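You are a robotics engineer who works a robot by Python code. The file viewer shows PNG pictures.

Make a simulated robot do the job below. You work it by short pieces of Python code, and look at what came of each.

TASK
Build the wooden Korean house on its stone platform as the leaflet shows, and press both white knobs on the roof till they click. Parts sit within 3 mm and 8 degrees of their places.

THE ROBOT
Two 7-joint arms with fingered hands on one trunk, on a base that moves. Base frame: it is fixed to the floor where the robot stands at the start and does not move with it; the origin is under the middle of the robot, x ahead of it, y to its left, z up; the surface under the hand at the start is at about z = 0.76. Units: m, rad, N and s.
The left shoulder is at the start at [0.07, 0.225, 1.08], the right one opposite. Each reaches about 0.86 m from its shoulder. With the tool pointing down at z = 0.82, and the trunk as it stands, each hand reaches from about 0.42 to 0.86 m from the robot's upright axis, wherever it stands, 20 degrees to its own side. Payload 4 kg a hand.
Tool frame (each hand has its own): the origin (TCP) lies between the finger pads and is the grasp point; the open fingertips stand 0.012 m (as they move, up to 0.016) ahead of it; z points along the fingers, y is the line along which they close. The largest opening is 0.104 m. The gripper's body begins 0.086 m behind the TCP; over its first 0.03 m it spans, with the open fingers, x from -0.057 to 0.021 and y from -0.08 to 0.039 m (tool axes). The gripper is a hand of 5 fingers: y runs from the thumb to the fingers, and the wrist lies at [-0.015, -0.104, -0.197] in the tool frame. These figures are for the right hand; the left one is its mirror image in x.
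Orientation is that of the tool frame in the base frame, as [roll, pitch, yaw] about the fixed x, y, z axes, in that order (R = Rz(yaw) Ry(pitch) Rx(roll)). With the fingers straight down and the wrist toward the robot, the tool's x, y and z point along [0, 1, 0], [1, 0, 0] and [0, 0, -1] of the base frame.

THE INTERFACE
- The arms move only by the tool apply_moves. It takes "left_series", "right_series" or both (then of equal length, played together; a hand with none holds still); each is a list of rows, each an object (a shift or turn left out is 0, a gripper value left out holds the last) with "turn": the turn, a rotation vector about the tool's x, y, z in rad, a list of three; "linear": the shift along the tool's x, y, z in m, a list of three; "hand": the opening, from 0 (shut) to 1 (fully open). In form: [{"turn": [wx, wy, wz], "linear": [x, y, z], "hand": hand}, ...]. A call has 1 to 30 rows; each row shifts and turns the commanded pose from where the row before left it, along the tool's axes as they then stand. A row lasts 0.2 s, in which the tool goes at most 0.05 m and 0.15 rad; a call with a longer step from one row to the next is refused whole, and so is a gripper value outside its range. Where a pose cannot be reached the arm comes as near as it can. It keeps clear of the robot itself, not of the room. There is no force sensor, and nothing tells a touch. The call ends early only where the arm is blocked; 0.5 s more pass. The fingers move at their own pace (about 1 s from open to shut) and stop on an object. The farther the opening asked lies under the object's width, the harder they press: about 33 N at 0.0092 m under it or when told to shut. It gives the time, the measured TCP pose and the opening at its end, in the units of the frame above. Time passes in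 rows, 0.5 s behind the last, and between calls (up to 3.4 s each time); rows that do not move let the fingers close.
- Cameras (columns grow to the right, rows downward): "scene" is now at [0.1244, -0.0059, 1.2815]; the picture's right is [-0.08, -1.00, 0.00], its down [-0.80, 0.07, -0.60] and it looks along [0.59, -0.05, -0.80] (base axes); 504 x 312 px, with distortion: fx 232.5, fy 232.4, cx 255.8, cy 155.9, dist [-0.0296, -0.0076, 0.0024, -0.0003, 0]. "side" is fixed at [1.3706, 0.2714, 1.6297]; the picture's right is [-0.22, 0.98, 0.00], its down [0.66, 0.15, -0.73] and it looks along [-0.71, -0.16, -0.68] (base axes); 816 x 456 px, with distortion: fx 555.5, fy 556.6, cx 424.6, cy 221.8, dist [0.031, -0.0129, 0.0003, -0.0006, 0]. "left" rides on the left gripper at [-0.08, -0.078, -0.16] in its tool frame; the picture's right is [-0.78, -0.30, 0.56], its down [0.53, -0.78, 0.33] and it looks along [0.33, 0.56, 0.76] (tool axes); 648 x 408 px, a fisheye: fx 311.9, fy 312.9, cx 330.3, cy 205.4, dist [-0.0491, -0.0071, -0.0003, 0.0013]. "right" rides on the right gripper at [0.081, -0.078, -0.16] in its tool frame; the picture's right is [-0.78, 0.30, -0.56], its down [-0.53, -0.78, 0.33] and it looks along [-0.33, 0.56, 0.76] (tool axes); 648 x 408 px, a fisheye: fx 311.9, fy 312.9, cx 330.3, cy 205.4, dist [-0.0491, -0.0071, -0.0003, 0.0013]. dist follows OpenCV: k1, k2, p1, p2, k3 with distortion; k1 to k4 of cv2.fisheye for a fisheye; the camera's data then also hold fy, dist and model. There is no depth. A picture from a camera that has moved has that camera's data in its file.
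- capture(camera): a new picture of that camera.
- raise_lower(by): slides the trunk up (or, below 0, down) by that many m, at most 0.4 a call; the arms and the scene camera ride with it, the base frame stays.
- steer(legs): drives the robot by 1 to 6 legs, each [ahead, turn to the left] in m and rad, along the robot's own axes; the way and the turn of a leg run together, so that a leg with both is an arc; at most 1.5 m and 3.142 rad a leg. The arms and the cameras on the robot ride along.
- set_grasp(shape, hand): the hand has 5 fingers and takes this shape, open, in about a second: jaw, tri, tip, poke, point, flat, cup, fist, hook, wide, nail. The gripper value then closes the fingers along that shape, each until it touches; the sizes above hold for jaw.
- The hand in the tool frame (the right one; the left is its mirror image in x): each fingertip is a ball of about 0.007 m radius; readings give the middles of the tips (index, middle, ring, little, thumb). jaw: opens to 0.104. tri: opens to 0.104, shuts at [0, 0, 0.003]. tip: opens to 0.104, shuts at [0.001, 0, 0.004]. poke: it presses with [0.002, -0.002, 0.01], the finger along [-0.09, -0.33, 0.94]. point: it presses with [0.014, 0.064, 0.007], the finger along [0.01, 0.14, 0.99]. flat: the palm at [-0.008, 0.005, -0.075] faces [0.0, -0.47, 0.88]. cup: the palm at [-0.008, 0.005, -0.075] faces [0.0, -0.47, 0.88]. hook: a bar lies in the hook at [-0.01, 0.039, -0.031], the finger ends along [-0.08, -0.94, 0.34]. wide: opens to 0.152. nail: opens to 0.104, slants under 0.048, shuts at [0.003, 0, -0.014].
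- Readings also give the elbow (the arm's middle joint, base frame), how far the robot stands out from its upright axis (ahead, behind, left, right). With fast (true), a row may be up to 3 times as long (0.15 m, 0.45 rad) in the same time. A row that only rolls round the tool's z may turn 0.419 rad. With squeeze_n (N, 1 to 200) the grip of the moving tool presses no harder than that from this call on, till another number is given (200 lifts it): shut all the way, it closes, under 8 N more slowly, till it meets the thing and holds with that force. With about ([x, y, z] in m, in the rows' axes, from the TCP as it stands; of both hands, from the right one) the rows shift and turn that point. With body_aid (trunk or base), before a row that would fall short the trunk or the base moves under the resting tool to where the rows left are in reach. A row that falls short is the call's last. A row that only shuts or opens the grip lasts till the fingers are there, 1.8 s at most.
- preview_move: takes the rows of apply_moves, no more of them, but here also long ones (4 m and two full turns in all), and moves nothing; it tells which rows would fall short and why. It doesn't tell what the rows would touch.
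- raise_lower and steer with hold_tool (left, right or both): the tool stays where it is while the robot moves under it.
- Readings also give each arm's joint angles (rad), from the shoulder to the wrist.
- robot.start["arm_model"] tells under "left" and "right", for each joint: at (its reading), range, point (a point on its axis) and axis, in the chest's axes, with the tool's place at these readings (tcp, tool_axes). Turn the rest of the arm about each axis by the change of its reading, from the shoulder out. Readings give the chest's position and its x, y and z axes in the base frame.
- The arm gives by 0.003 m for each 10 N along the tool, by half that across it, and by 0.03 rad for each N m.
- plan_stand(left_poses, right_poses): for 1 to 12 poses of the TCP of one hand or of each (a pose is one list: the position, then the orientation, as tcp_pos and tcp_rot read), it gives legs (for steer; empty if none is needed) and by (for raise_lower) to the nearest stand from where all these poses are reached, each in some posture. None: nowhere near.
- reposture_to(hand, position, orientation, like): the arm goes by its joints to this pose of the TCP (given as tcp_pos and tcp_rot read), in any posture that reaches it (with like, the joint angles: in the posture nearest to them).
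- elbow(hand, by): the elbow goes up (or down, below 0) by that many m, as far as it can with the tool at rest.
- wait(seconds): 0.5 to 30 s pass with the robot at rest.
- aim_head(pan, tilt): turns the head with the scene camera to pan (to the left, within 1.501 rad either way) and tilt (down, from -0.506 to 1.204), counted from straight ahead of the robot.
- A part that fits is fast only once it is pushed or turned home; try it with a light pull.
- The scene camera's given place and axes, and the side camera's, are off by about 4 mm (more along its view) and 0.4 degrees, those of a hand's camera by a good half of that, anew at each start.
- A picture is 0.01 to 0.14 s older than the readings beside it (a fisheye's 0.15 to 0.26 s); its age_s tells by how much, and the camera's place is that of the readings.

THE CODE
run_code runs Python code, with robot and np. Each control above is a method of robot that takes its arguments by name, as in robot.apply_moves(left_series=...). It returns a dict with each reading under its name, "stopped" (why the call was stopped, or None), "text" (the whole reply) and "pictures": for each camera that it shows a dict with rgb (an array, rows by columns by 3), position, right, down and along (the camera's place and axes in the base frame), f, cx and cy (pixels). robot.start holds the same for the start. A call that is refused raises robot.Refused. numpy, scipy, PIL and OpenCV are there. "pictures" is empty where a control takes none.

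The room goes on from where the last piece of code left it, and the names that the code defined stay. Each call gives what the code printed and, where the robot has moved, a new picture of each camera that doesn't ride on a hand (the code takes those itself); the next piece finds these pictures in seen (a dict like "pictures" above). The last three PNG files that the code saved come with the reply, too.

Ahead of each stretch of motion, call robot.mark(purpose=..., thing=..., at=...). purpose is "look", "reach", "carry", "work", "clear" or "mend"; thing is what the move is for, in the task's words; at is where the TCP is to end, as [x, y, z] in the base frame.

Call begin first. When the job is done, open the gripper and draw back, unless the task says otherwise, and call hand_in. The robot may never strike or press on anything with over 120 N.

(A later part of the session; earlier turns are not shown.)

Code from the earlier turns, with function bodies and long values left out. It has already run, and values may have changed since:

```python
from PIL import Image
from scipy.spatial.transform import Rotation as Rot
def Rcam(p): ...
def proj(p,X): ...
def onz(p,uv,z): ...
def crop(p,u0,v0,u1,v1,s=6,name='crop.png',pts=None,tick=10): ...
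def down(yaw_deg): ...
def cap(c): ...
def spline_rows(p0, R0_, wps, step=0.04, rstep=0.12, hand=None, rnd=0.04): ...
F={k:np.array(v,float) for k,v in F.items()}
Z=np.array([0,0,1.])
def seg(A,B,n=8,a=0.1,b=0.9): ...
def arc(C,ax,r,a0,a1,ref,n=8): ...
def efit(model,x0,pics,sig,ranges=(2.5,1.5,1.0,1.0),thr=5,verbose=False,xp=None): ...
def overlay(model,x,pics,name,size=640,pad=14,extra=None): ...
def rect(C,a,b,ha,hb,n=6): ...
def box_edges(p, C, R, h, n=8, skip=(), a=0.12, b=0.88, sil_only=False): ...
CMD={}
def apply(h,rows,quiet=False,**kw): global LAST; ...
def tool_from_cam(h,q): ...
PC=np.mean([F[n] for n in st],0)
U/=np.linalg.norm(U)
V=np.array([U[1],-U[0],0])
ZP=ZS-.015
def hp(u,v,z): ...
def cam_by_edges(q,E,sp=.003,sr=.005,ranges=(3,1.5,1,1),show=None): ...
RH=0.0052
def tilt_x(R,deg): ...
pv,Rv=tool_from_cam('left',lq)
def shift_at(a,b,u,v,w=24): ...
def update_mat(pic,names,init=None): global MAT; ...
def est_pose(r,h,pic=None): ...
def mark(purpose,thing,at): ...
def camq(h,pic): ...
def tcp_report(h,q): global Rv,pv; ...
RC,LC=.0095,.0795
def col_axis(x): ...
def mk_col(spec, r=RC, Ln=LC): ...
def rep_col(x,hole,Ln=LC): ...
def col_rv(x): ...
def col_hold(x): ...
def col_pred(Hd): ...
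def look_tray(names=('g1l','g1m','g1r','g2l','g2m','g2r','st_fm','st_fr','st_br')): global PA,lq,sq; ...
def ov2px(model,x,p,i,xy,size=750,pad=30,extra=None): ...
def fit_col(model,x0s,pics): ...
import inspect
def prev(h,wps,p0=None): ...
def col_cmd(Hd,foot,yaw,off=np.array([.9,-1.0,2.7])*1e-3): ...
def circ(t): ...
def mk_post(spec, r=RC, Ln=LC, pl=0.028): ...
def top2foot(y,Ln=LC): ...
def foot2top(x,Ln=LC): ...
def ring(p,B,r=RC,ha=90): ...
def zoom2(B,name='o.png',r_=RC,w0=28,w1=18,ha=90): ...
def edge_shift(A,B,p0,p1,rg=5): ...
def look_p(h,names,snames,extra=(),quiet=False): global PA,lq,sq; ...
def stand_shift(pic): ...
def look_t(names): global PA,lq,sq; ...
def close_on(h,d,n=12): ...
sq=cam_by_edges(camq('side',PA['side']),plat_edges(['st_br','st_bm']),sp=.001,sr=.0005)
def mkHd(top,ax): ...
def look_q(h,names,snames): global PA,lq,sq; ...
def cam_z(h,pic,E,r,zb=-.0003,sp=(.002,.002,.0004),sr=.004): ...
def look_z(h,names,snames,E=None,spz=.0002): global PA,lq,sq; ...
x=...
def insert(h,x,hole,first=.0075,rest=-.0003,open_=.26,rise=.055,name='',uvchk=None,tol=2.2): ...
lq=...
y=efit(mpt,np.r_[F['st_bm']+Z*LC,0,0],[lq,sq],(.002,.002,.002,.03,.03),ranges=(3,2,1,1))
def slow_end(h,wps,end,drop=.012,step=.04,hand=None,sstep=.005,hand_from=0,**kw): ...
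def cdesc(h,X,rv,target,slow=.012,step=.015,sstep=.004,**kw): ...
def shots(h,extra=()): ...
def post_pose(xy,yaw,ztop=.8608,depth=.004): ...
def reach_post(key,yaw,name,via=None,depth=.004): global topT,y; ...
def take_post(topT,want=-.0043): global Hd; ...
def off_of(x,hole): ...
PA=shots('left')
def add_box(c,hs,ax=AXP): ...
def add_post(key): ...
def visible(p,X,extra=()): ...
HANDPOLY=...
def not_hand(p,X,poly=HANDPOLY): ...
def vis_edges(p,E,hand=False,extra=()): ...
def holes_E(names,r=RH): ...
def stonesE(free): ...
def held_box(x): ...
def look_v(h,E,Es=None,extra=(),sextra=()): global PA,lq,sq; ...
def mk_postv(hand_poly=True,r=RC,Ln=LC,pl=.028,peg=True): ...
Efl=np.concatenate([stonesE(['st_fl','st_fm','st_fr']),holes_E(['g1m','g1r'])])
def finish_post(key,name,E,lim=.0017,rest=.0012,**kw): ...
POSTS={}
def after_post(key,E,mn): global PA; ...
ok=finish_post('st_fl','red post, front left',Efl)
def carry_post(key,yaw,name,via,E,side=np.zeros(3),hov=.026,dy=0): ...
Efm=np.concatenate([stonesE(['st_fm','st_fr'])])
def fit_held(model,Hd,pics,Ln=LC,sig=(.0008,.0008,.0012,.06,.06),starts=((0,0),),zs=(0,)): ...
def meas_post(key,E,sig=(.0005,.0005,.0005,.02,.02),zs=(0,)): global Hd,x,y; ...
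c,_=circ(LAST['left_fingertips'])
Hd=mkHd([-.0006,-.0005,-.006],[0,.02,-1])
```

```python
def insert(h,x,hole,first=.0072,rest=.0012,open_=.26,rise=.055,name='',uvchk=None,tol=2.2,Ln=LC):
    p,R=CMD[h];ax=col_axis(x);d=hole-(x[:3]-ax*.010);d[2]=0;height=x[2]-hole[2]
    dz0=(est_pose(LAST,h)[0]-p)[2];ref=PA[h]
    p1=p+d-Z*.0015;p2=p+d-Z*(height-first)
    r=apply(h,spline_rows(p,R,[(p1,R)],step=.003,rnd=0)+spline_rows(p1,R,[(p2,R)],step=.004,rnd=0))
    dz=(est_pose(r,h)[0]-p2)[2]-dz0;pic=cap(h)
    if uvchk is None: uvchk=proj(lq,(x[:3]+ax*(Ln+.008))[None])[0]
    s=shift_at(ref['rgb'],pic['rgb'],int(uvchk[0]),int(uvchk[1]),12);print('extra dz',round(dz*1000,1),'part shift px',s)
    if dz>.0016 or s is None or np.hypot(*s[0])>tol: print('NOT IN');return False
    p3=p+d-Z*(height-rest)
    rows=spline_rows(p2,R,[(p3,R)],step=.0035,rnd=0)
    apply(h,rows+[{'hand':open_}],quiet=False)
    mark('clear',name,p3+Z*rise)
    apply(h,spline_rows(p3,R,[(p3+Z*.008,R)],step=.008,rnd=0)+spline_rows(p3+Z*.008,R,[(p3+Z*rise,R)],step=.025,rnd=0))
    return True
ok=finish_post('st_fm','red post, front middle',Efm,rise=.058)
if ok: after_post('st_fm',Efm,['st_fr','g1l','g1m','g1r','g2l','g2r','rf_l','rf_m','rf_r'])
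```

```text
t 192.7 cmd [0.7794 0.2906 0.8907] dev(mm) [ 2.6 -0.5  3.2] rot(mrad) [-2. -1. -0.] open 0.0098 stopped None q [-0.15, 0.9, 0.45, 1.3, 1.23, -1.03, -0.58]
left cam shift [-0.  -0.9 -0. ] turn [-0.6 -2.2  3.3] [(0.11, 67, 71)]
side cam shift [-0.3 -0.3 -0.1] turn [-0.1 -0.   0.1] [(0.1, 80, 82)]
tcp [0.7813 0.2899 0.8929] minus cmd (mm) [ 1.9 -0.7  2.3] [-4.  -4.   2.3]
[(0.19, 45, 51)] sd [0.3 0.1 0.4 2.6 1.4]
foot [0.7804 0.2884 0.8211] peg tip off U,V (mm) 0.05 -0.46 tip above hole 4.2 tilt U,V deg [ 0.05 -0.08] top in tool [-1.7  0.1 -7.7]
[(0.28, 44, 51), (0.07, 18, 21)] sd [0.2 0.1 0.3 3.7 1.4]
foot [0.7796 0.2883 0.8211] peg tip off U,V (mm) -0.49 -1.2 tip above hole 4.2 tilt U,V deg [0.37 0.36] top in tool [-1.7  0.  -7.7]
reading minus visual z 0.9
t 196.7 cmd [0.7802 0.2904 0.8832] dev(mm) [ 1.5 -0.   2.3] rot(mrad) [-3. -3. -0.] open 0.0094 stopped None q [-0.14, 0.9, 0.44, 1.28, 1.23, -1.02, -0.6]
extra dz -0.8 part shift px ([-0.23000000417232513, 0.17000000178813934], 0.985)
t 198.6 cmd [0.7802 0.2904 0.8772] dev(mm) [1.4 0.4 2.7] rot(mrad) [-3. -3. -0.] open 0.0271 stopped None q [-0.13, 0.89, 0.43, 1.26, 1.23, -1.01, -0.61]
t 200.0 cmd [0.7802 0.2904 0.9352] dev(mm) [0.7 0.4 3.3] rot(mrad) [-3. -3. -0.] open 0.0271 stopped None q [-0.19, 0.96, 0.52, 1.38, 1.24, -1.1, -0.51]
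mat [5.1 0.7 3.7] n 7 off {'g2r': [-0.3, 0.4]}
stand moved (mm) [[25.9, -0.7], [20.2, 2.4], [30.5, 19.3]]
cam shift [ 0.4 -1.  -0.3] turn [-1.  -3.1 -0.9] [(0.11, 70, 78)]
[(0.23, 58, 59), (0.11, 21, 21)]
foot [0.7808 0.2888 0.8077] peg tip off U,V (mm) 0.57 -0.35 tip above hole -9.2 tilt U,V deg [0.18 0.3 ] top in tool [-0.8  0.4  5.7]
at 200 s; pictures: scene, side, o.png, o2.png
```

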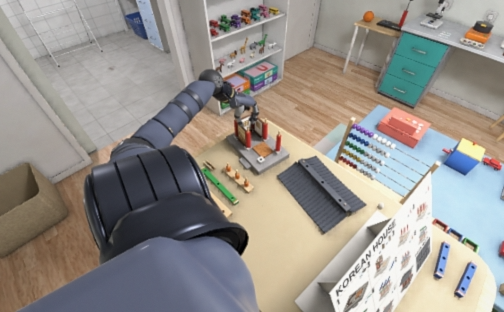

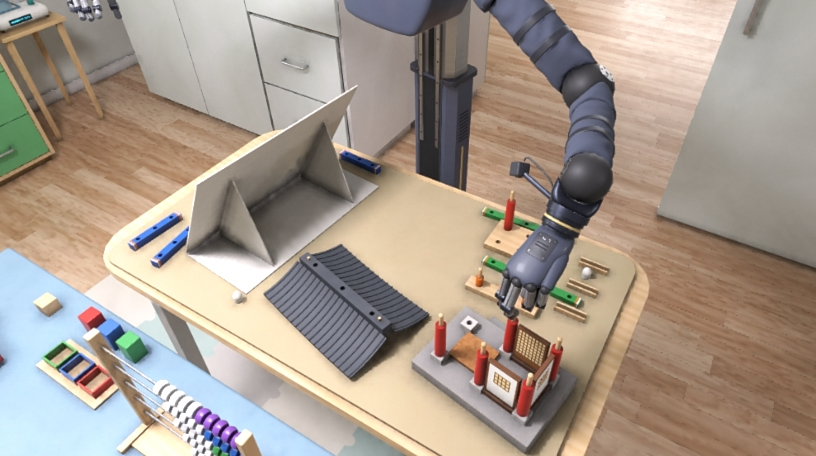

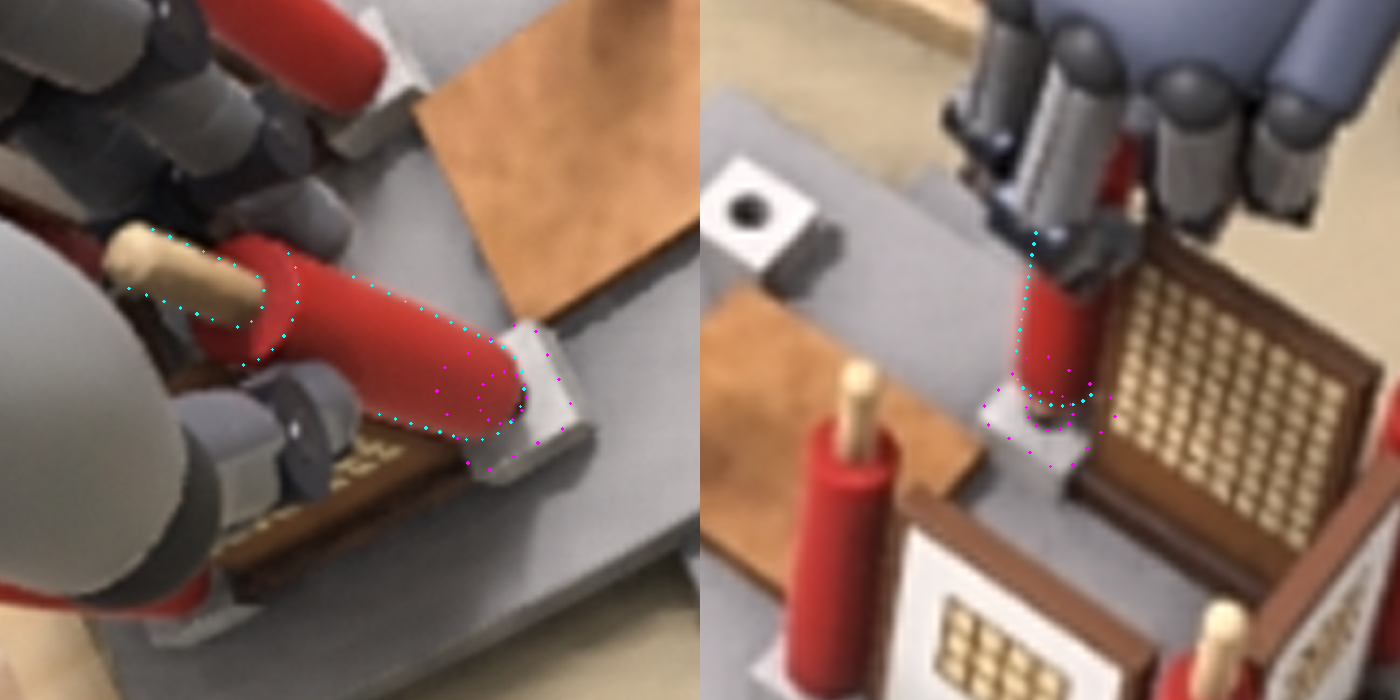

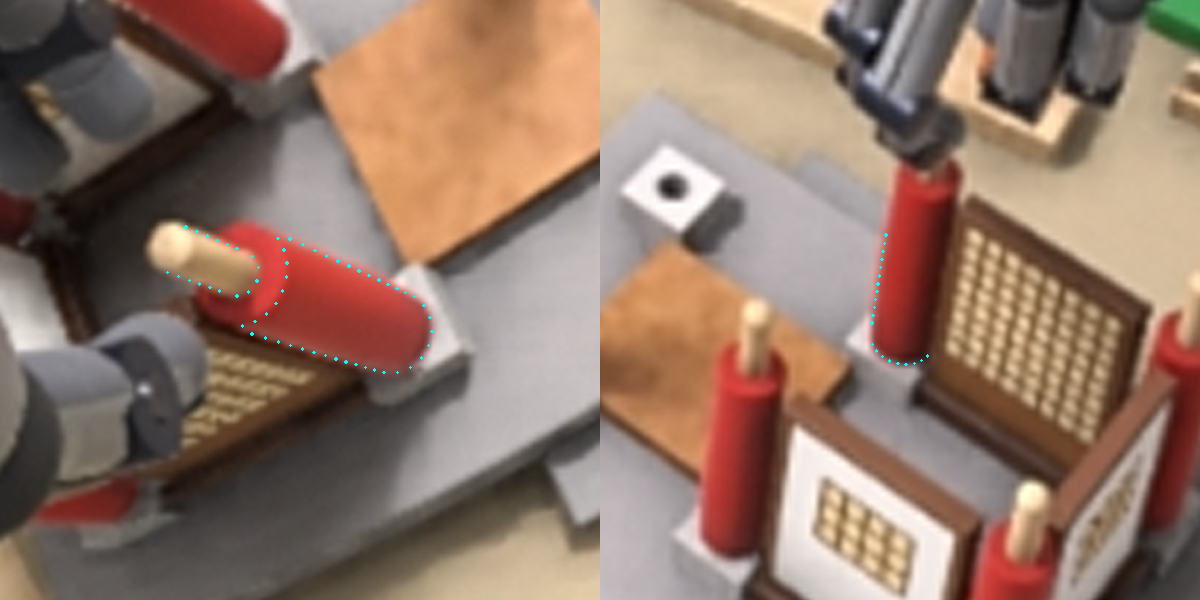

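```python
reach_post('c_near_r',-25,'red post, front right')
zr=est_pose(LAST,'left')[0][2]-pv[2];topT[2]+=.7*zr;print('top z used',topT[2])
assert abs(topT[0])<.003 and abs(topT[1]-.001)<.003
def carry_post(key,yaw,name,via,E,side=np.zeros(3),hov=.026,dy=0):
    p,R=CMD['left'];pe,Re=col_cmd(Hd,F[key]+Z*hov+side,yaw,off=np.array([1.8,-.6,2.7])*1e-3)
    mark('carry',name,col_cmd(Hd,F[key],yaw)[0])
    slow_end('left',[(p+Z*.022,R),(p+np.array([.05,dy,.08]),R)]+[(pe+v,Re) for v in via],(pe,Re),drop=.012)
    meas_post(key,E,sig=(.0008,.0008,.0012,.05,.05),zs=(0,.002,-.002))
take_post(topT,want=-.0045)
Efr=np.concatenate([stonesE(['st_fr'])])
carry_post('st_fr',-28,'red post, front right',[-V*.05+Z*.03,Z*.025],Efr)
stand_shift(PA['side'])
```

```text
t 203.1 cmd [0.4437 0.2571 0.8541] dev(mm) [ 3.  -1.2  3.6] rot(mrad) [-3.  3.  1.] open 0.0360 stopped None q [-0.94, 0.03, 0.87, 2.22, 1.06, -0.99, -0.66]
left pnp n 4 med 0.35 shift [-1.3  0.2  1. ] [ 0.1 -3.3  1.4] bad ['g2l']
tcp [0.4443 0.2554 0.8589] minus cmd (mm) [ 0.6 -1.7  4.8] [-1.8  1.2 -3.7]
[(0.2, 56, 59), (0.1, 32, 33)] [0.4453 0.2544 0.8606 0.0049 0.0013]
top in tool [-0.5  1.3 -1.7]
top z used -0.002516947217451905
t 204.6 cmd [0.4437 0.2571 0.8521] dev(mm) [0.9 0.2 3.4] rot(mrad) [-2.  5.  1.] open 0.0116 stopped None q [-0.94, 0.03, 0.87, 2.22, 1.06, -0.99, -0.67]
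  tips [[-0.0096, 0.0105, 0.004], [0.0084, 0.01, 0.0038], [0.0246, -0.0074, -0.0581], [0.0362, -0.0073, -0.064], [-0.0001, -0.0158, 0.0028]] (array([-0.00091889, -0.00123002]), np.float64(0.01459297715890922))
t 208.3 cmd [0.7408 0.2139 0.9052] dev(mm) [ 0.7 -0.6  3.4] rot(mrad) [0. 0. 8.] open 0.0099 stopped None q [-0.22, 0.76, 0.48, 1.67, 0.96, -1.11, -0.26]
left cam shift [-0.3 -0.3 -0.5] turn [-0.8  0.6 -1.5] [(0.19, 35, 39)]
side cam shift [-0.2 -0.2  0.1] turn [-0.  -0.   0.1] [(0.11, 65, 67)]
tcp [0.7423 0.2128 0.9075] minus cmd (mm) [ 1.5 -1.1  2.3] [-0.8  4.1  6.8]
[(0.21, 33, 52)] sd [0.5 0.2 0.8 3.1 2.2]
foot [0.7434 0.2105 0.8337] peg tip off U,V (mm) -1.39 3.74 tip above hole 16.8 tilt U,V deg [ 1.22 -2.09] top in tool [ 0.2 -0.7 -5.7]
[(0.2, 50, 52), (0.1, 32, 33)] sd [0.2 0.1 0.3 2.4 1.3]
foot [0.7428 0.2103 0.8346] peg tip off U,V (mm) -1.99 3.46 tip above hole 17.7 tilt U,V deg [ 2.09 -2.53] top in tool [ 0.9 -1.7 -6.5]
stand moved (mm) [[20.5, 2.6], [32.5, 20.1]]
at 208 s; pictures: scene, side, o.png
```

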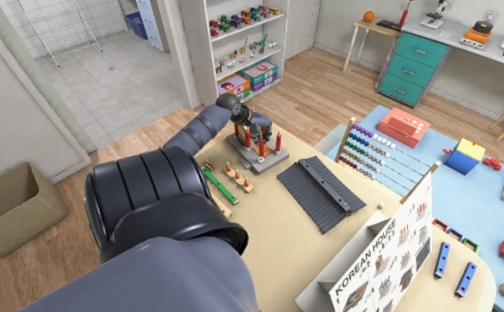

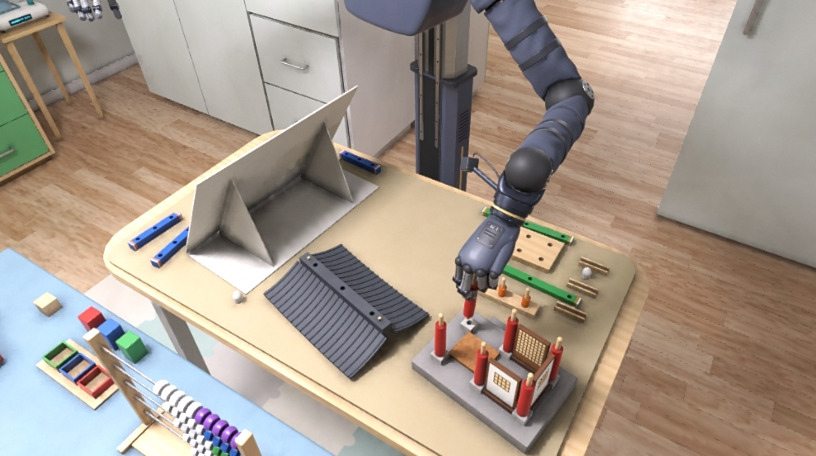

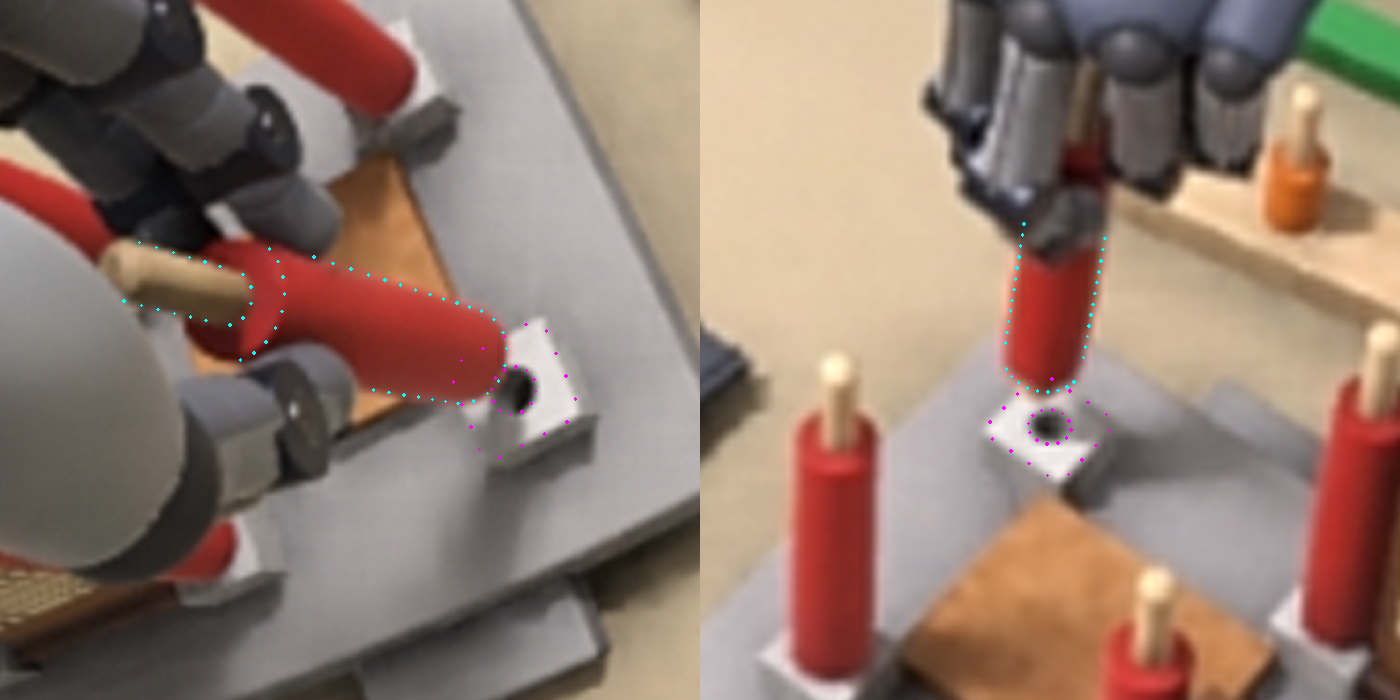

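```python
x=top2foot(y);Hd=col_hold(x)
ok=finish_post('st_fr','red post, front right',Efr,rise=.058)
if ok: after_post('st_fr',Efr,['g1l','g1m','g1r','g2l','g2m','g2r','rf_l','rf_m','rf_r'])
```

```text
t 209.7 cmd [0.7405 0.2129 0.8935] dev(mm) [2.4 0.3 3.4] rot(mrad) [-4.  2. -2.] open 0.0098 stopped None q [-0.2, 0.78, 0.43, 1.65, 0.91, -1.11, -0.25]
left cam shift [ 3.6  0.9 -5.7] turn [-0.6 -1.6 -2.1] [(0.15, 28, 37)]
side cam shift [-0.1 -0.2  0.3] turn [-0.   0.   0.1] [(0.1, 56, 58)]
tcp [0.7458 0.2134 0.8903] minus cmd (mm) [ 5.4  0.5 -3.2] [-5.5  3.5 -3.5]
[(0.2, 51, 51)] sd [0.3 0.1 0.4 2.7 1.4]
foot [0.7441 0.2151 0.8175] peg tip off U,V (mm) 3.21 1.68 tip above hole 0.6 tilt U,V deg [-0.15  0.85] top in tool [ 0.7 -1.3 -6.7]
[(0.21, 50, 51), (0.29, 31, 33)] sd [0.2 0.1 0.3 2.7 1.4]
foot [0.7439 0.2148 0.8178] peg tip off U,V (mm) 2.88 1.74 tip above hole 1.0 tilt U,V deg [-0.09  0.74] top in tool [ 0.4 -1.5 -7. ]
reading minus visual z 6.6
too far off
at 210 s; pictures: scene, side, o.png
```

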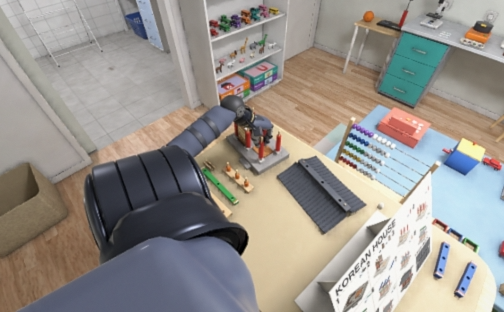

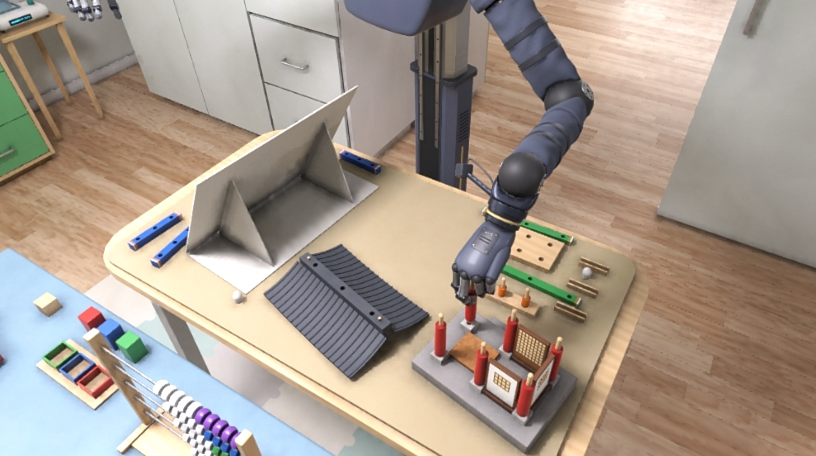

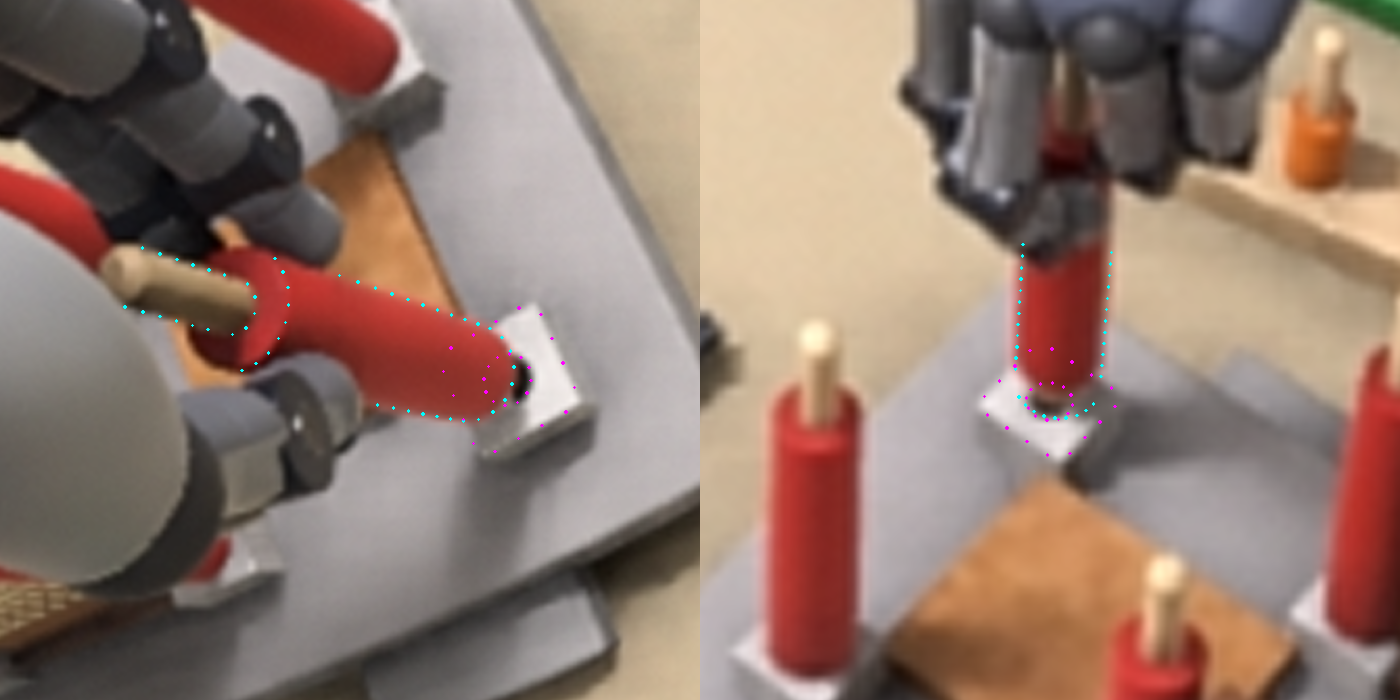

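```python
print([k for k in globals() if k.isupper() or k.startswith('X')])
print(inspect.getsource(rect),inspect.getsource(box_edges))
# fit the platform's top outline in pictures whose camera is well known
good=[cam_by_edges(camq('side',PA['side']),vis_edges(camq('side',PA['side']),Efr),sp=.001,sr=.0005)]
def mplat(x,p,i):
    c=hp(x[0],x[1],ZP);return rect(c,U,V,x[2],x[3],14)
s_=good[0]
for (u,v) in[(411.5,361),(465.5,306),(576.5,379),(526,438)]:
    X=onz(s_,np.array([u,v]),ZP).ravel();print(((X[:2]-PC[:2])@U[:2]).round(4),((X[:2]-PC[:2])@V[:2]).round(4))
for (u,v) in[(449,352),(469,332),(499,353)]:
    X=onz(s_,np.array([u,v]),ZP+.003).ravel();print(((X[:2]-PC[:2])@U[:2]).round(4),((X[:2]-PC[:2])@V[:2]).round(4))
```

```text
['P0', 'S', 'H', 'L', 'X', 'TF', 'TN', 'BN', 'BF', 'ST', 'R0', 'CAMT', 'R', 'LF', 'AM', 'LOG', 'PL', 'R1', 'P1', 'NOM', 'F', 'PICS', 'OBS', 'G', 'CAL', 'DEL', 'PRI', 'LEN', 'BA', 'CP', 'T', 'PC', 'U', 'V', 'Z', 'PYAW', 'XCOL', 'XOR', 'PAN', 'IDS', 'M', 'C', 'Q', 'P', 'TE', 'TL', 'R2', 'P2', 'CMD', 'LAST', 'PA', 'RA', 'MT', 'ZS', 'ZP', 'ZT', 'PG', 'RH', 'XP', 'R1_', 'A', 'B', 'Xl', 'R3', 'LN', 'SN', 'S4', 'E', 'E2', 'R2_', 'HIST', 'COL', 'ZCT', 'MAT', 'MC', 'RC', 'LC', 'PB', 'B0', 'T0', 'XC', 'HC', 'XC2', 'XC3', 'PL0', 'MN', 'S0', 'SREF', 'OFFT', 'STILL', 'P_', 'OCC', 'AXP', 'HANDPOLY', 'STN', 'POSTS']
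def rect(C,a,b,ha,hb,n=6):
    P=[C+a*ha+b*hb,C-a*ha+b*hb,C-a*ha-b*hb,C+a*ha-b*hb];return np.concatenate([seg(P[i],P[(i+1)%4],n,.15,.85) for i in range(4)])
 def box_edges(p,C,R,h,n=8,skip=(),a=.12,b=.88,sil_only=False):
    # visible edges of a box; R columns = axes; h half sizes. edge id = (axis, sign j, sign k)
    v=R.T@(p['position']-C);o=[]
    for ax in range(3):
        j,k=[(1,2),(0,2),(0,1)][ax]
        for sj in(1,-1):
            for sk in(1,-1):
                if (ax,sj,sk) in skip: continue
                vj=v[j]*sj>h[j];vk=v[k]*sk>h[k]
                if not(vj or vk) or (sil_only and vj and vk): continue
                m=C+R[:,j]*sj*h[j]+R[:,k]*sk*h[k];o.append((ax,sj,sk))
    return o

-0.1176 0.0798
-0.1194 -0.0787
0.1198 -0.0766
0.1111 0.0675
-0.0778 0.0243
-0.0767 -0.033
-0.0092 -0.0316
at 210 s; pictures: none, as the robot has not moved
```

```python
def chest_free(p,E): return vis_edges(p,E)
Ep0=rect(hp(0,0,ZP),U,V,.119,.078,16);mk=visible(s_,Ep0[:,:3]);mk&=~((Ep0[:,:2]-PC[:2])@V[:2]<-.07)
xx=efit(lambda x,p,i:rect(hp(x[0],x[1],ZP),U,V,x[2],x[3],16)[mk],[0,0,.119,.078],[s_],[.0002,.0002,.003,.003],ranges=(3,2,1,1));print(xx.round(4),efit.rms)
PLA,PLB=xx[2:]
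E0=rect(hp(-.0425,0,ZP+.003),U,V,.034,.030,6);mk2=visible(s_,E0[:,:3])
xo=efit(lambda x,p,i:rect(hp(x[0],x[1],ZP+.003),U,V,x[2],x[3],6)[mk2],[-.0425,0,.034,.030],[s_],[.001,.001,.003,.003],ranges=(3,2,1,1));print(xo.round(4),efit.rms)
EPL=rect(hp(0,0,ZP),U,V,PLA,PLB,16)
EPL=EPL[~((np.abs((EPL[:,:2]-PC[:2])@U[:2])<.04)&((EPL[:,:2]-PC[:2])@V[:2]<-.07))]
def cam_r(h,pic,E,spz=.0007,extra=(),dz=0,show=None):
    q=dict(camq(h,pic));pt,_=tool_from_cam(h,q);pe=est_pose(LAST,h)[0]+Z*dz;q['position']=q['position']+(pe-pt);pt=pe
    c=q['position'];E=vis_edges(q,E,True,extra) if h=='left' else vis_edges(q,E,False,extra)
    def m2(x,p,i):
        R=Rot.from_rotvec(x[3:]).as_matrix();return np.c_[(E[:,:3]-pt)@R.T+pt+x[:3],E[:,3:]@R.T]
    x=efit(m2,np.zeros(6),[q],[.001,.001,spz]+[.002]*3,ranges=(2.5,1.5,1,1),thr=8)
    if show: overlay(m2,x,[q],show,size=900)
    R=Rot.from_rotvec(x[3:]).as_matrix();q2=dict(q);q2['position']=R.T@(c-pt-x[:3])+pt;q2['right'],q2['down'],q2['along']=Rcam(q)@R
    print(h,'tcp shift',(-x[:3]*1000).round(1),'turn',(-x[3:]*1000).round(1),efit.rms);return q2
def look_v(h,E,Es=None,extra=(),show=None):
    global PA,lq,sq
    PA=shots(h);s=camq('side',PA['side'])
    lq=cam_r(h,PA[h],E,extra=extra,show=show or ('cam.png' if look_v.show else None))
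    p,R=CMD[h];hb=[(p+R@np.array([.015 if h=='left' else -.015,-.01,-.07]),R.T,np.array([.045,.06,.08]))]
    sq=cam_by_edges(s,vis_edges(s,E if Es is None else Es,False,list(extra)+hb),sp=.001,sr=.0005);print('side',cam_by_edges.info)
    tcp_report(h,lq)
look_v.show=True
Efr=np.concatenate([stonesE(['st_fr']),EPL])
meas_post('st_fr',Efr)
```

```text
[-1.000e-04  0.000e+00  1.197e-01  7.960e-02] [(0.1, 37, 42)]
[-0.0443 -0.0017  0.035   0.032 ] [(0.1, 16, 16)]
left tcp shift [ 0.5 -1.   1. ] turn [-0.1 -0.8 -1.2] [(0.1, 53, 60)]
side cam shift [-0.1 -0.2  0.2] turn [-0.1  0.   0. ] [(0.1, 92, 101)]
tcp [0.7433 0.2122 0.8978] minus cmd (mm) [ 2.8 -0.7  4.3] [-5.   4.3 -2.5]
[(0.2, 51, 51)] sd [0.3 0.1 0.4 2.6 1.4]
foot [0.7413 0.2139 0.8254] peg tip off U,V (mm) 0.86 -0.18 tip above hole 8.5 tilt U,V deg [-0.15  0.92] top in tool [ 0.5 -1.4 -7. ]
[(0.2, 49, 51), (0.1, 33, 33)] sd [0.2 0.1 0.2 2.5 1.3]
foot [0.7417 0.214  0.8249] peg tip off U,V (mm) 1.18 0.12 tip above hole 8.0 tilt U,V deg [-0.18  0.89] top in tool [ 0.8 -1.1 -6.5]
at 210 s; pictures: cam.png, o.png
```

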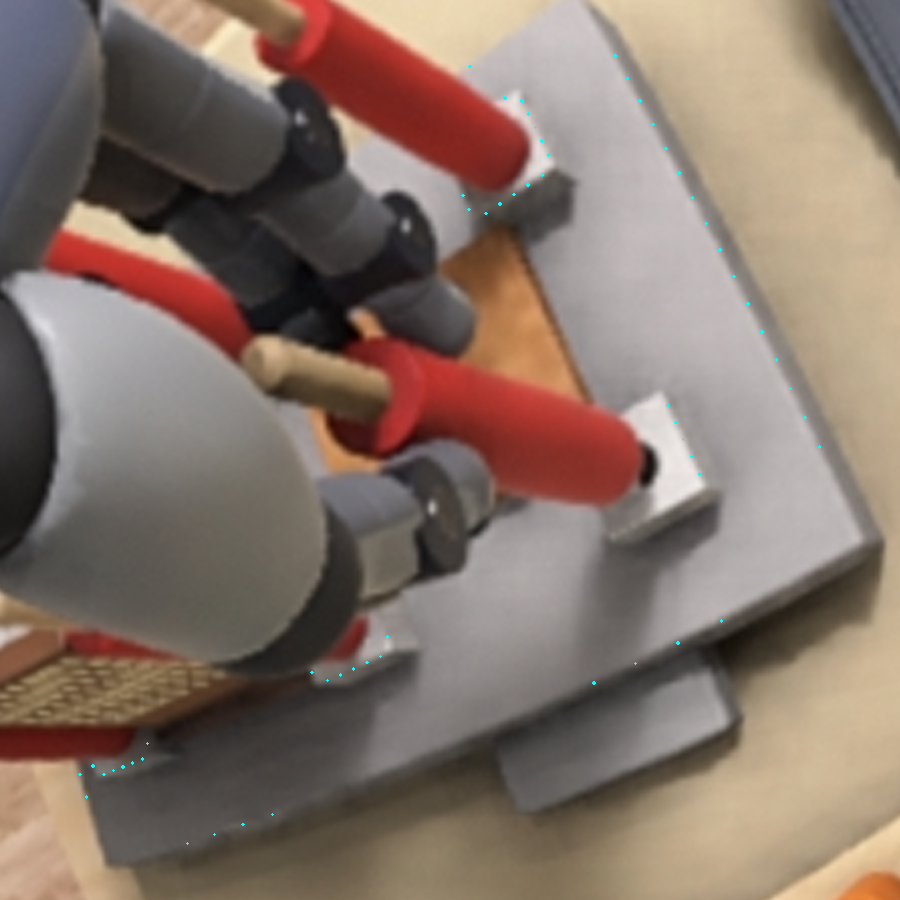

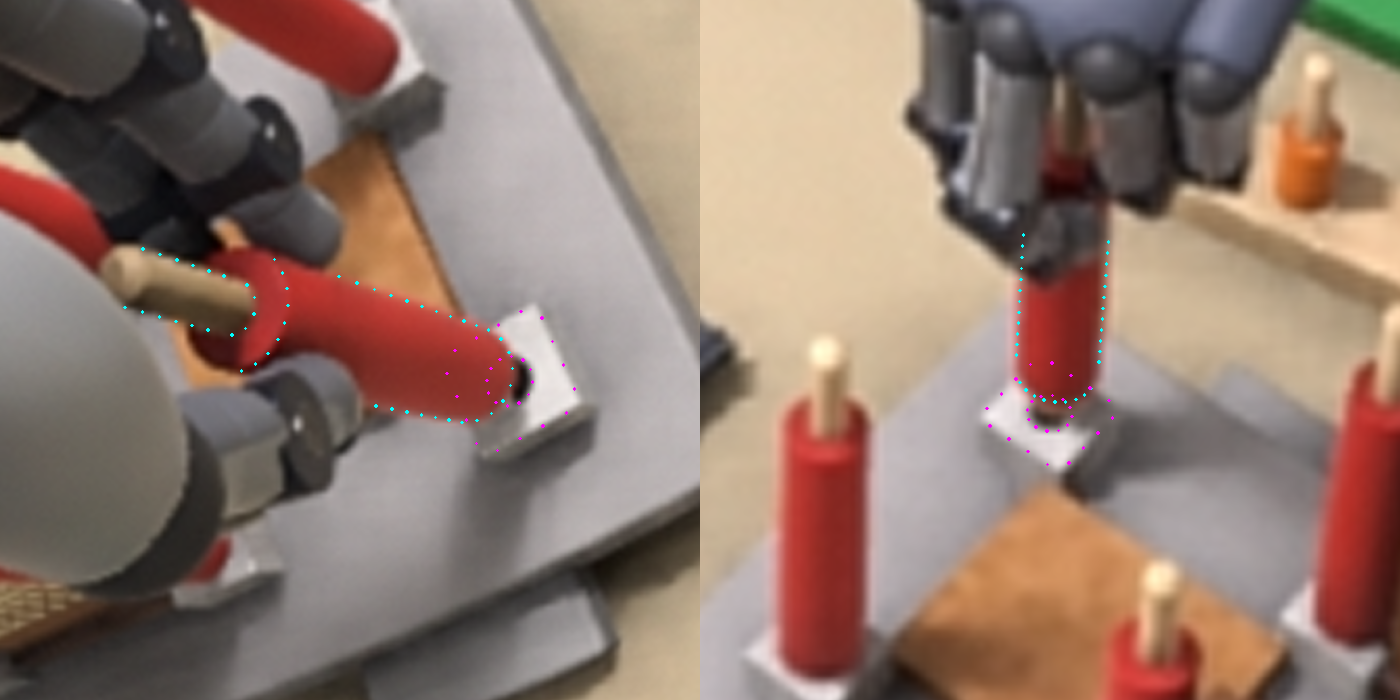

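```python
look_v.show=False
xx=x.copy();xx[2]-=.0005
ok=insert('left',xx,F['st_fr'],name='red post, front right',rise=.058)
if ok: after_post('st_fr',Efr,['g1l','g1m','g1r','g2l','g2m','g2r','rf_l','rf_m','rf_r'])
crop(PA['side'],400,190,640,450,s=4,name='s.png')
Image.fromarray(PA['left']['rgb']).resize((1296,816),Image.BICUBIC).save('l.png')
```

```text
t 210.7 cmd [0.74   0.212  0.8829] dev(mm) [ 2.6 -0.2  4.5] rot(mrad) [-3.  2. -2.] open 0.0098 stopped None q [-0.2, 0.76, 0.42, 1.63, 0.9, -1.09, -0.26]
extra dz 1.1 part shift px ([-0.029999999329447746, -0.33000001311302185], 0.988)
t 213.3 cmd [0.74   0.212  0.8769] dev(mm) [ 2.  -0.7  2.7] rot(mrad) [-4.  2. -2.] open 0.0261 stopped None q [-0.2, 0.75, 0.41, 1.62, 0.9, -1.08, -0.26]
t 214.8 cmd [0.74   0.212  0.9349] dev(mm) [ 1.9 -1.1  3.8] rot(mrad) [-3.  2. -2.] open 0.0261 stopped None q [-0.2, 0.82, 0.48, 1.72, 0.94, -1.2, -0.19]
mat [5.2 0.7 3.9] n 7 off {}
stand moved (mm) [[28.6, -0.3], [21.4, 2.6], [33.4, 21.0]]
cam shift [ 3.9  2.  -2.7] turn [-8.2  2.3  3.7] [(0.24, 39, 67)]
[(0.2, 54, 59), (0.1, 33, 33)]
foot [0.7399 0.213  0.8066] peg tip off U,V (mm) -0.67 -0.88 tip above hole -10.3 tilt U,V deg [ 0.33 -0.13] top in tool [-0.8 -3.3 11.8]
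at 215 s; pictures: scene, side, o2.png, s.png, l.png
```

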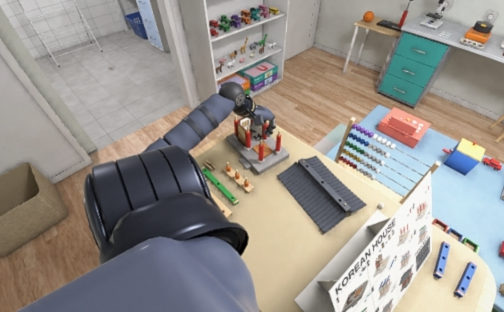

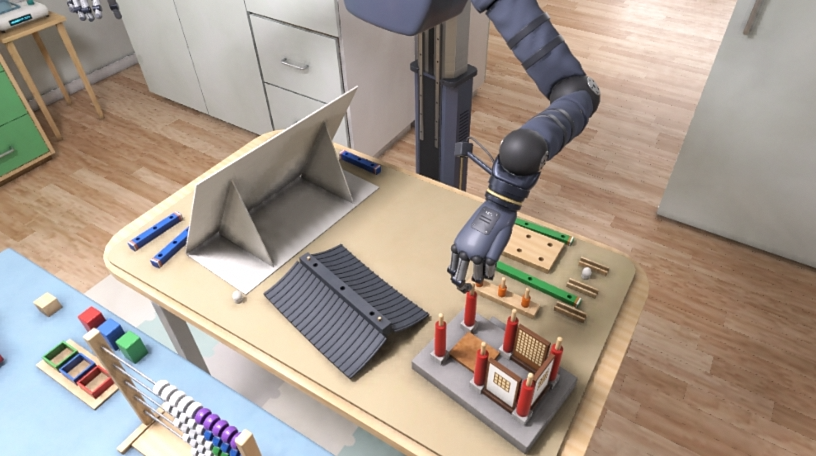

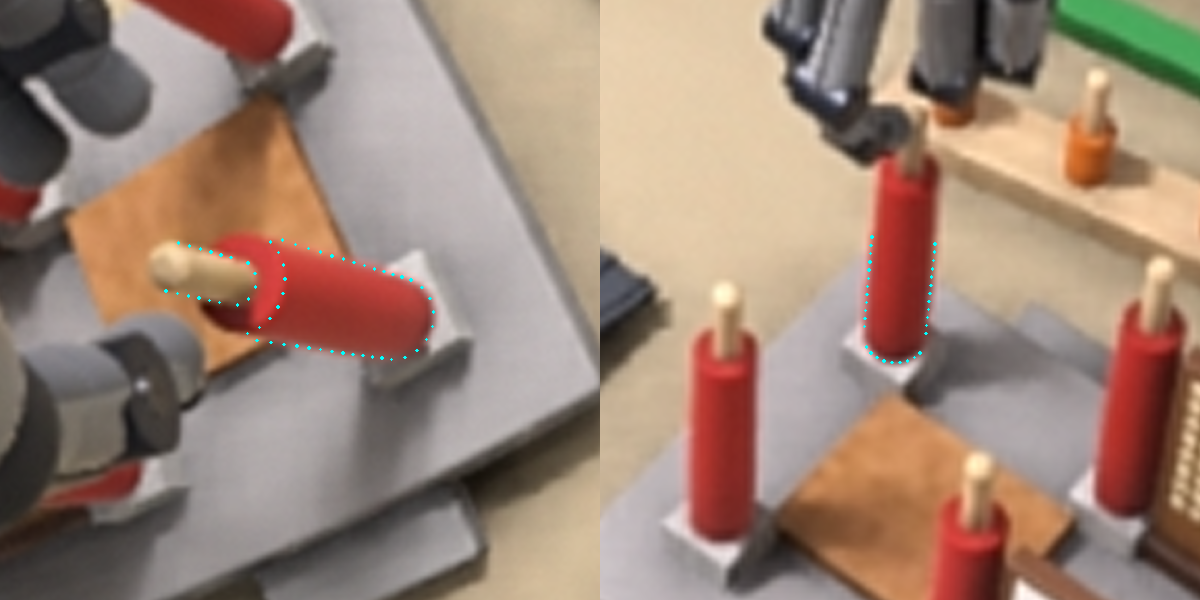

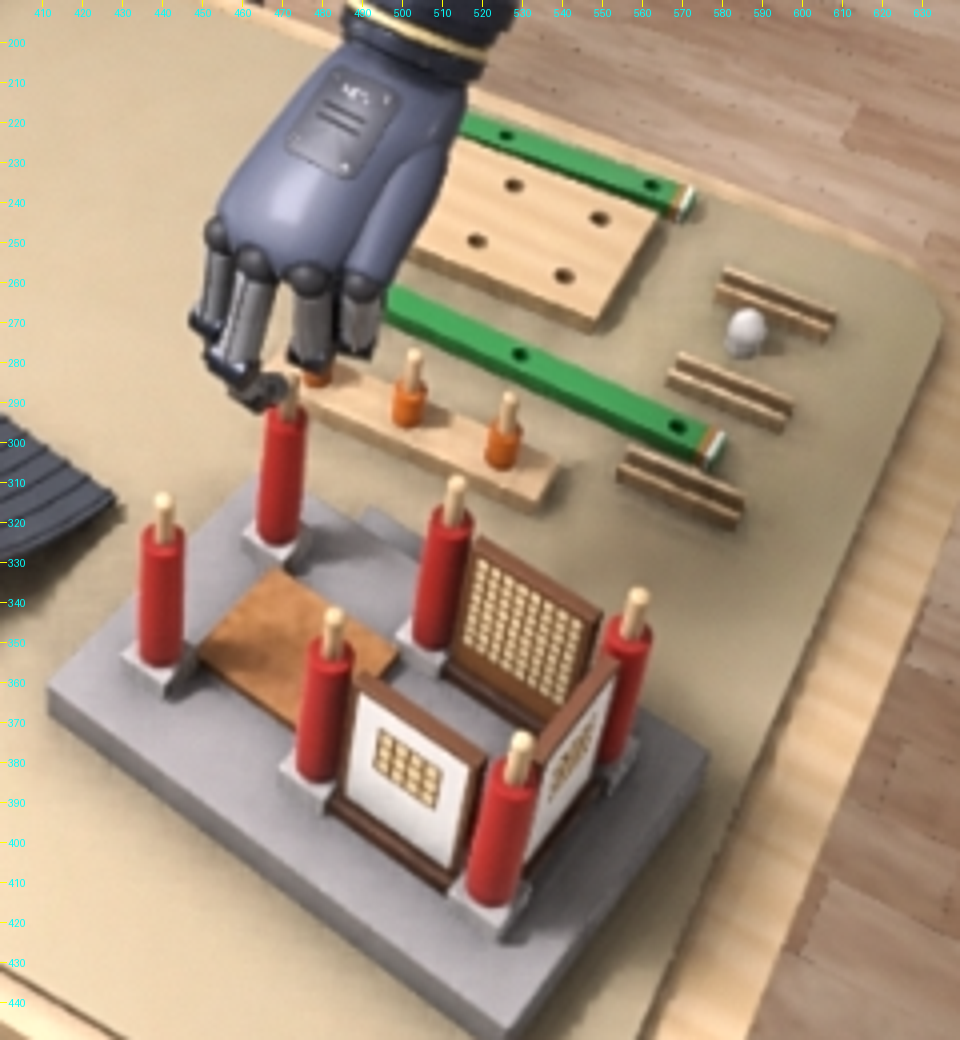

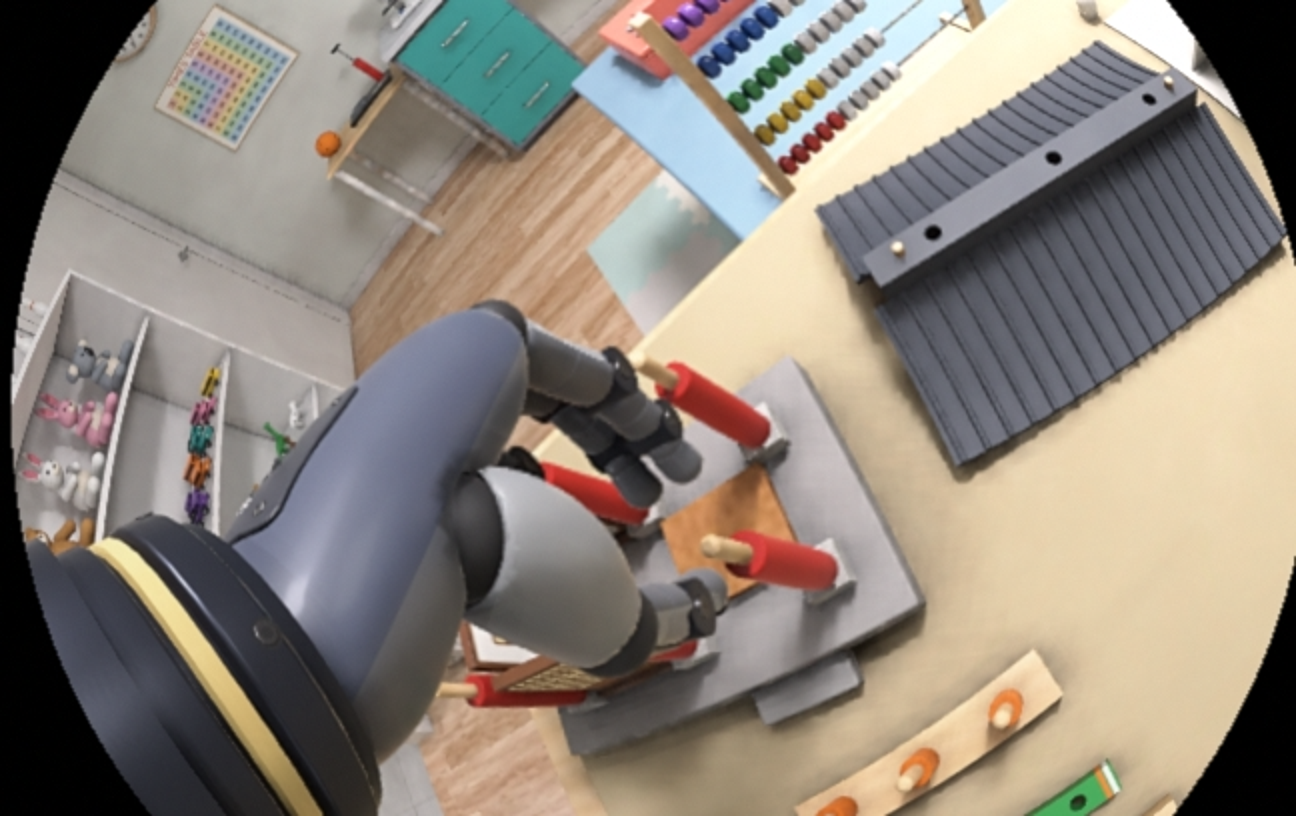

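```python
def beam_frame(a,b):
    d=F[b]-F[a];d[2]=0;d/=np.linalg.norm(d);return np.c_[d,np.cross(Z,d),Z]
def mk_beam(R0_,dims,pitch,segs,holes,bottom=True):
    # x = top centre, rotvec (base); dims = half length, half width, height
    hl,hw,ht=dims
    def m(x,p,i):
        R=Rot.from_rotvec(x[3:6]).as_matrix()@R0_;C=x[:3];a,b,n=R.T;o=[]
        sgn=np.sign((p['position']-C)@b);side=abs((p['position']-C)@b)>hw+.01
        for (s0,s1,k) in segs[i]:
            for sb in(1,-1): o.append(seg(C+a*s0+b*sb*hw,C+a*s1+b*sb*hw,k,0,1))
            if bottom and side: o.append(seg(C+a*s0+b*sgn*hw-n*ht,C+a*s1+b*sgn*hw-n*ht,k,0,1))
        for j in holes[i]: o.append(arc(C+a*j*pitch,n,RH,0,330,a,12))
        return np.concatenate(o)
    return m
def masked(base,x0,pics,hands=(0,),poly=None,extra=()):
    ms=[]
    for i,p in enumerate(pics):
        E=base(x0,p,i);ok=visible(p,E[:,:3],extra if i not in hands else ())
        if i in hands: ok&=not_hand(p,E[:,:3],HANDPOLY if poly is None else poly)
        ms.append(ok)
    return lambda x,p,i: base(x,p,i)[ms[i]]
def hand_box(h):
    p,R=CMD[h];s=1 if h=='left' else -1
    return [(p+R@np.array([.015*s,-.01,-.085]),R.T,np.array([.042,.062,.045])),(p+R@np.array([0,0,-.02]),R.T,np.array([.019,.04,.03])),(p+R@np.array([.015*s,-.06,-.16]),R.T,np.array([.04,.07,.06]))]
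GD=(.0985,.009,.012)
Rg1=beam_frame('g1r','g1l');yaw1=np.degrees(np.arctan2(-Rg1[0,0],Rg1[1,0]));print(yaw1,F['g1m'])
Rg=tilt_x(down(yaw1),-3)
pg=np.r_[F['g1m'][:2],.7785]+Rg[:,1]*.001-np.array([1.6,-1.0,3.2])*1e-3
mark('reach','green beam, back row',pg)
p,R=CMD['left']
r=slow_end('left',[(p+np.array([-.05,.02,0]),R),(np.r_[pg[:2],.87],Rg)],(pg,Rg),drop=.018,hand=.32)
print(r['left_fingertips'])
Etray=np.concatenate([stonesE([]),EPL,holes_E(['g1r','g2r','g2m','g2l'])])
look_v('left',Etray,show='cam.png')
mb=mk_beam(Rg1,GD,.085,[[(-.088,-.012,14)],[(-.088,-.03,8),(.03,.088,8)]],[[-1,0],[-1,1]])
x0=np.r_[F['g1m'],0,0,0];mm=masked(mb,x0,[lq,sq],extra=hand_box('left'))
xb=efit(mm,x0,[lq,sq],[.002,.002,.001,.01,.01,.02],ranges=(3,2,1,1));print(xb.round(4),efit.rms,'in tool',(Rv.T@(xb[:3]-pv)*1000).round(1))
overlay(mm,xb,[lq,sq],'o.png',size=700,pad=30)
```

```text
-21.059761622887823 [0.583743   0.31493135 0.77902085]
t 217.8 cmd [0.5831 0.3156 0.7754] dev(mm) [ 1.5 -2.4  7. ] rot(mrad) [-2.  4.  1.] open 0.0341 stopped None q [-0.62, 0.36, 0.77, 1.67, 1.1, -0.85, -0.71]
[[-0.0097, 0.0233, 0.004], [0.0093, 0.0243, 0.004], [0.0252, -0.0069, -0.0545], [0.0363, -0.009, -0.0607], [-0.0004, -0.0249, 0.0029]]
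left tcp shift [-1.5 -0.4  0.3] turn [-1.1  0.2  0.6] [(0.2, 83, 131)]
side cam shift [-0.2 -0.1  0.1] turn [-0.   0.1  0. ] [(0.11, 122, 132)]
tcp [0.5831 0.3127 0.7826] minus cmd (mm) [ 0.  -2.9  7.3] [-2.3  3.2  2.7]
[ 0.5835  0.315   0.7789 -0.005  -0.0035  0.0033] [(0.1, 46, 52), (0.2, 60, 61)] in tool [ 2.3 -0.6  3.7]
at 218 s; pictures: scene, side, cam.png, o.png
```

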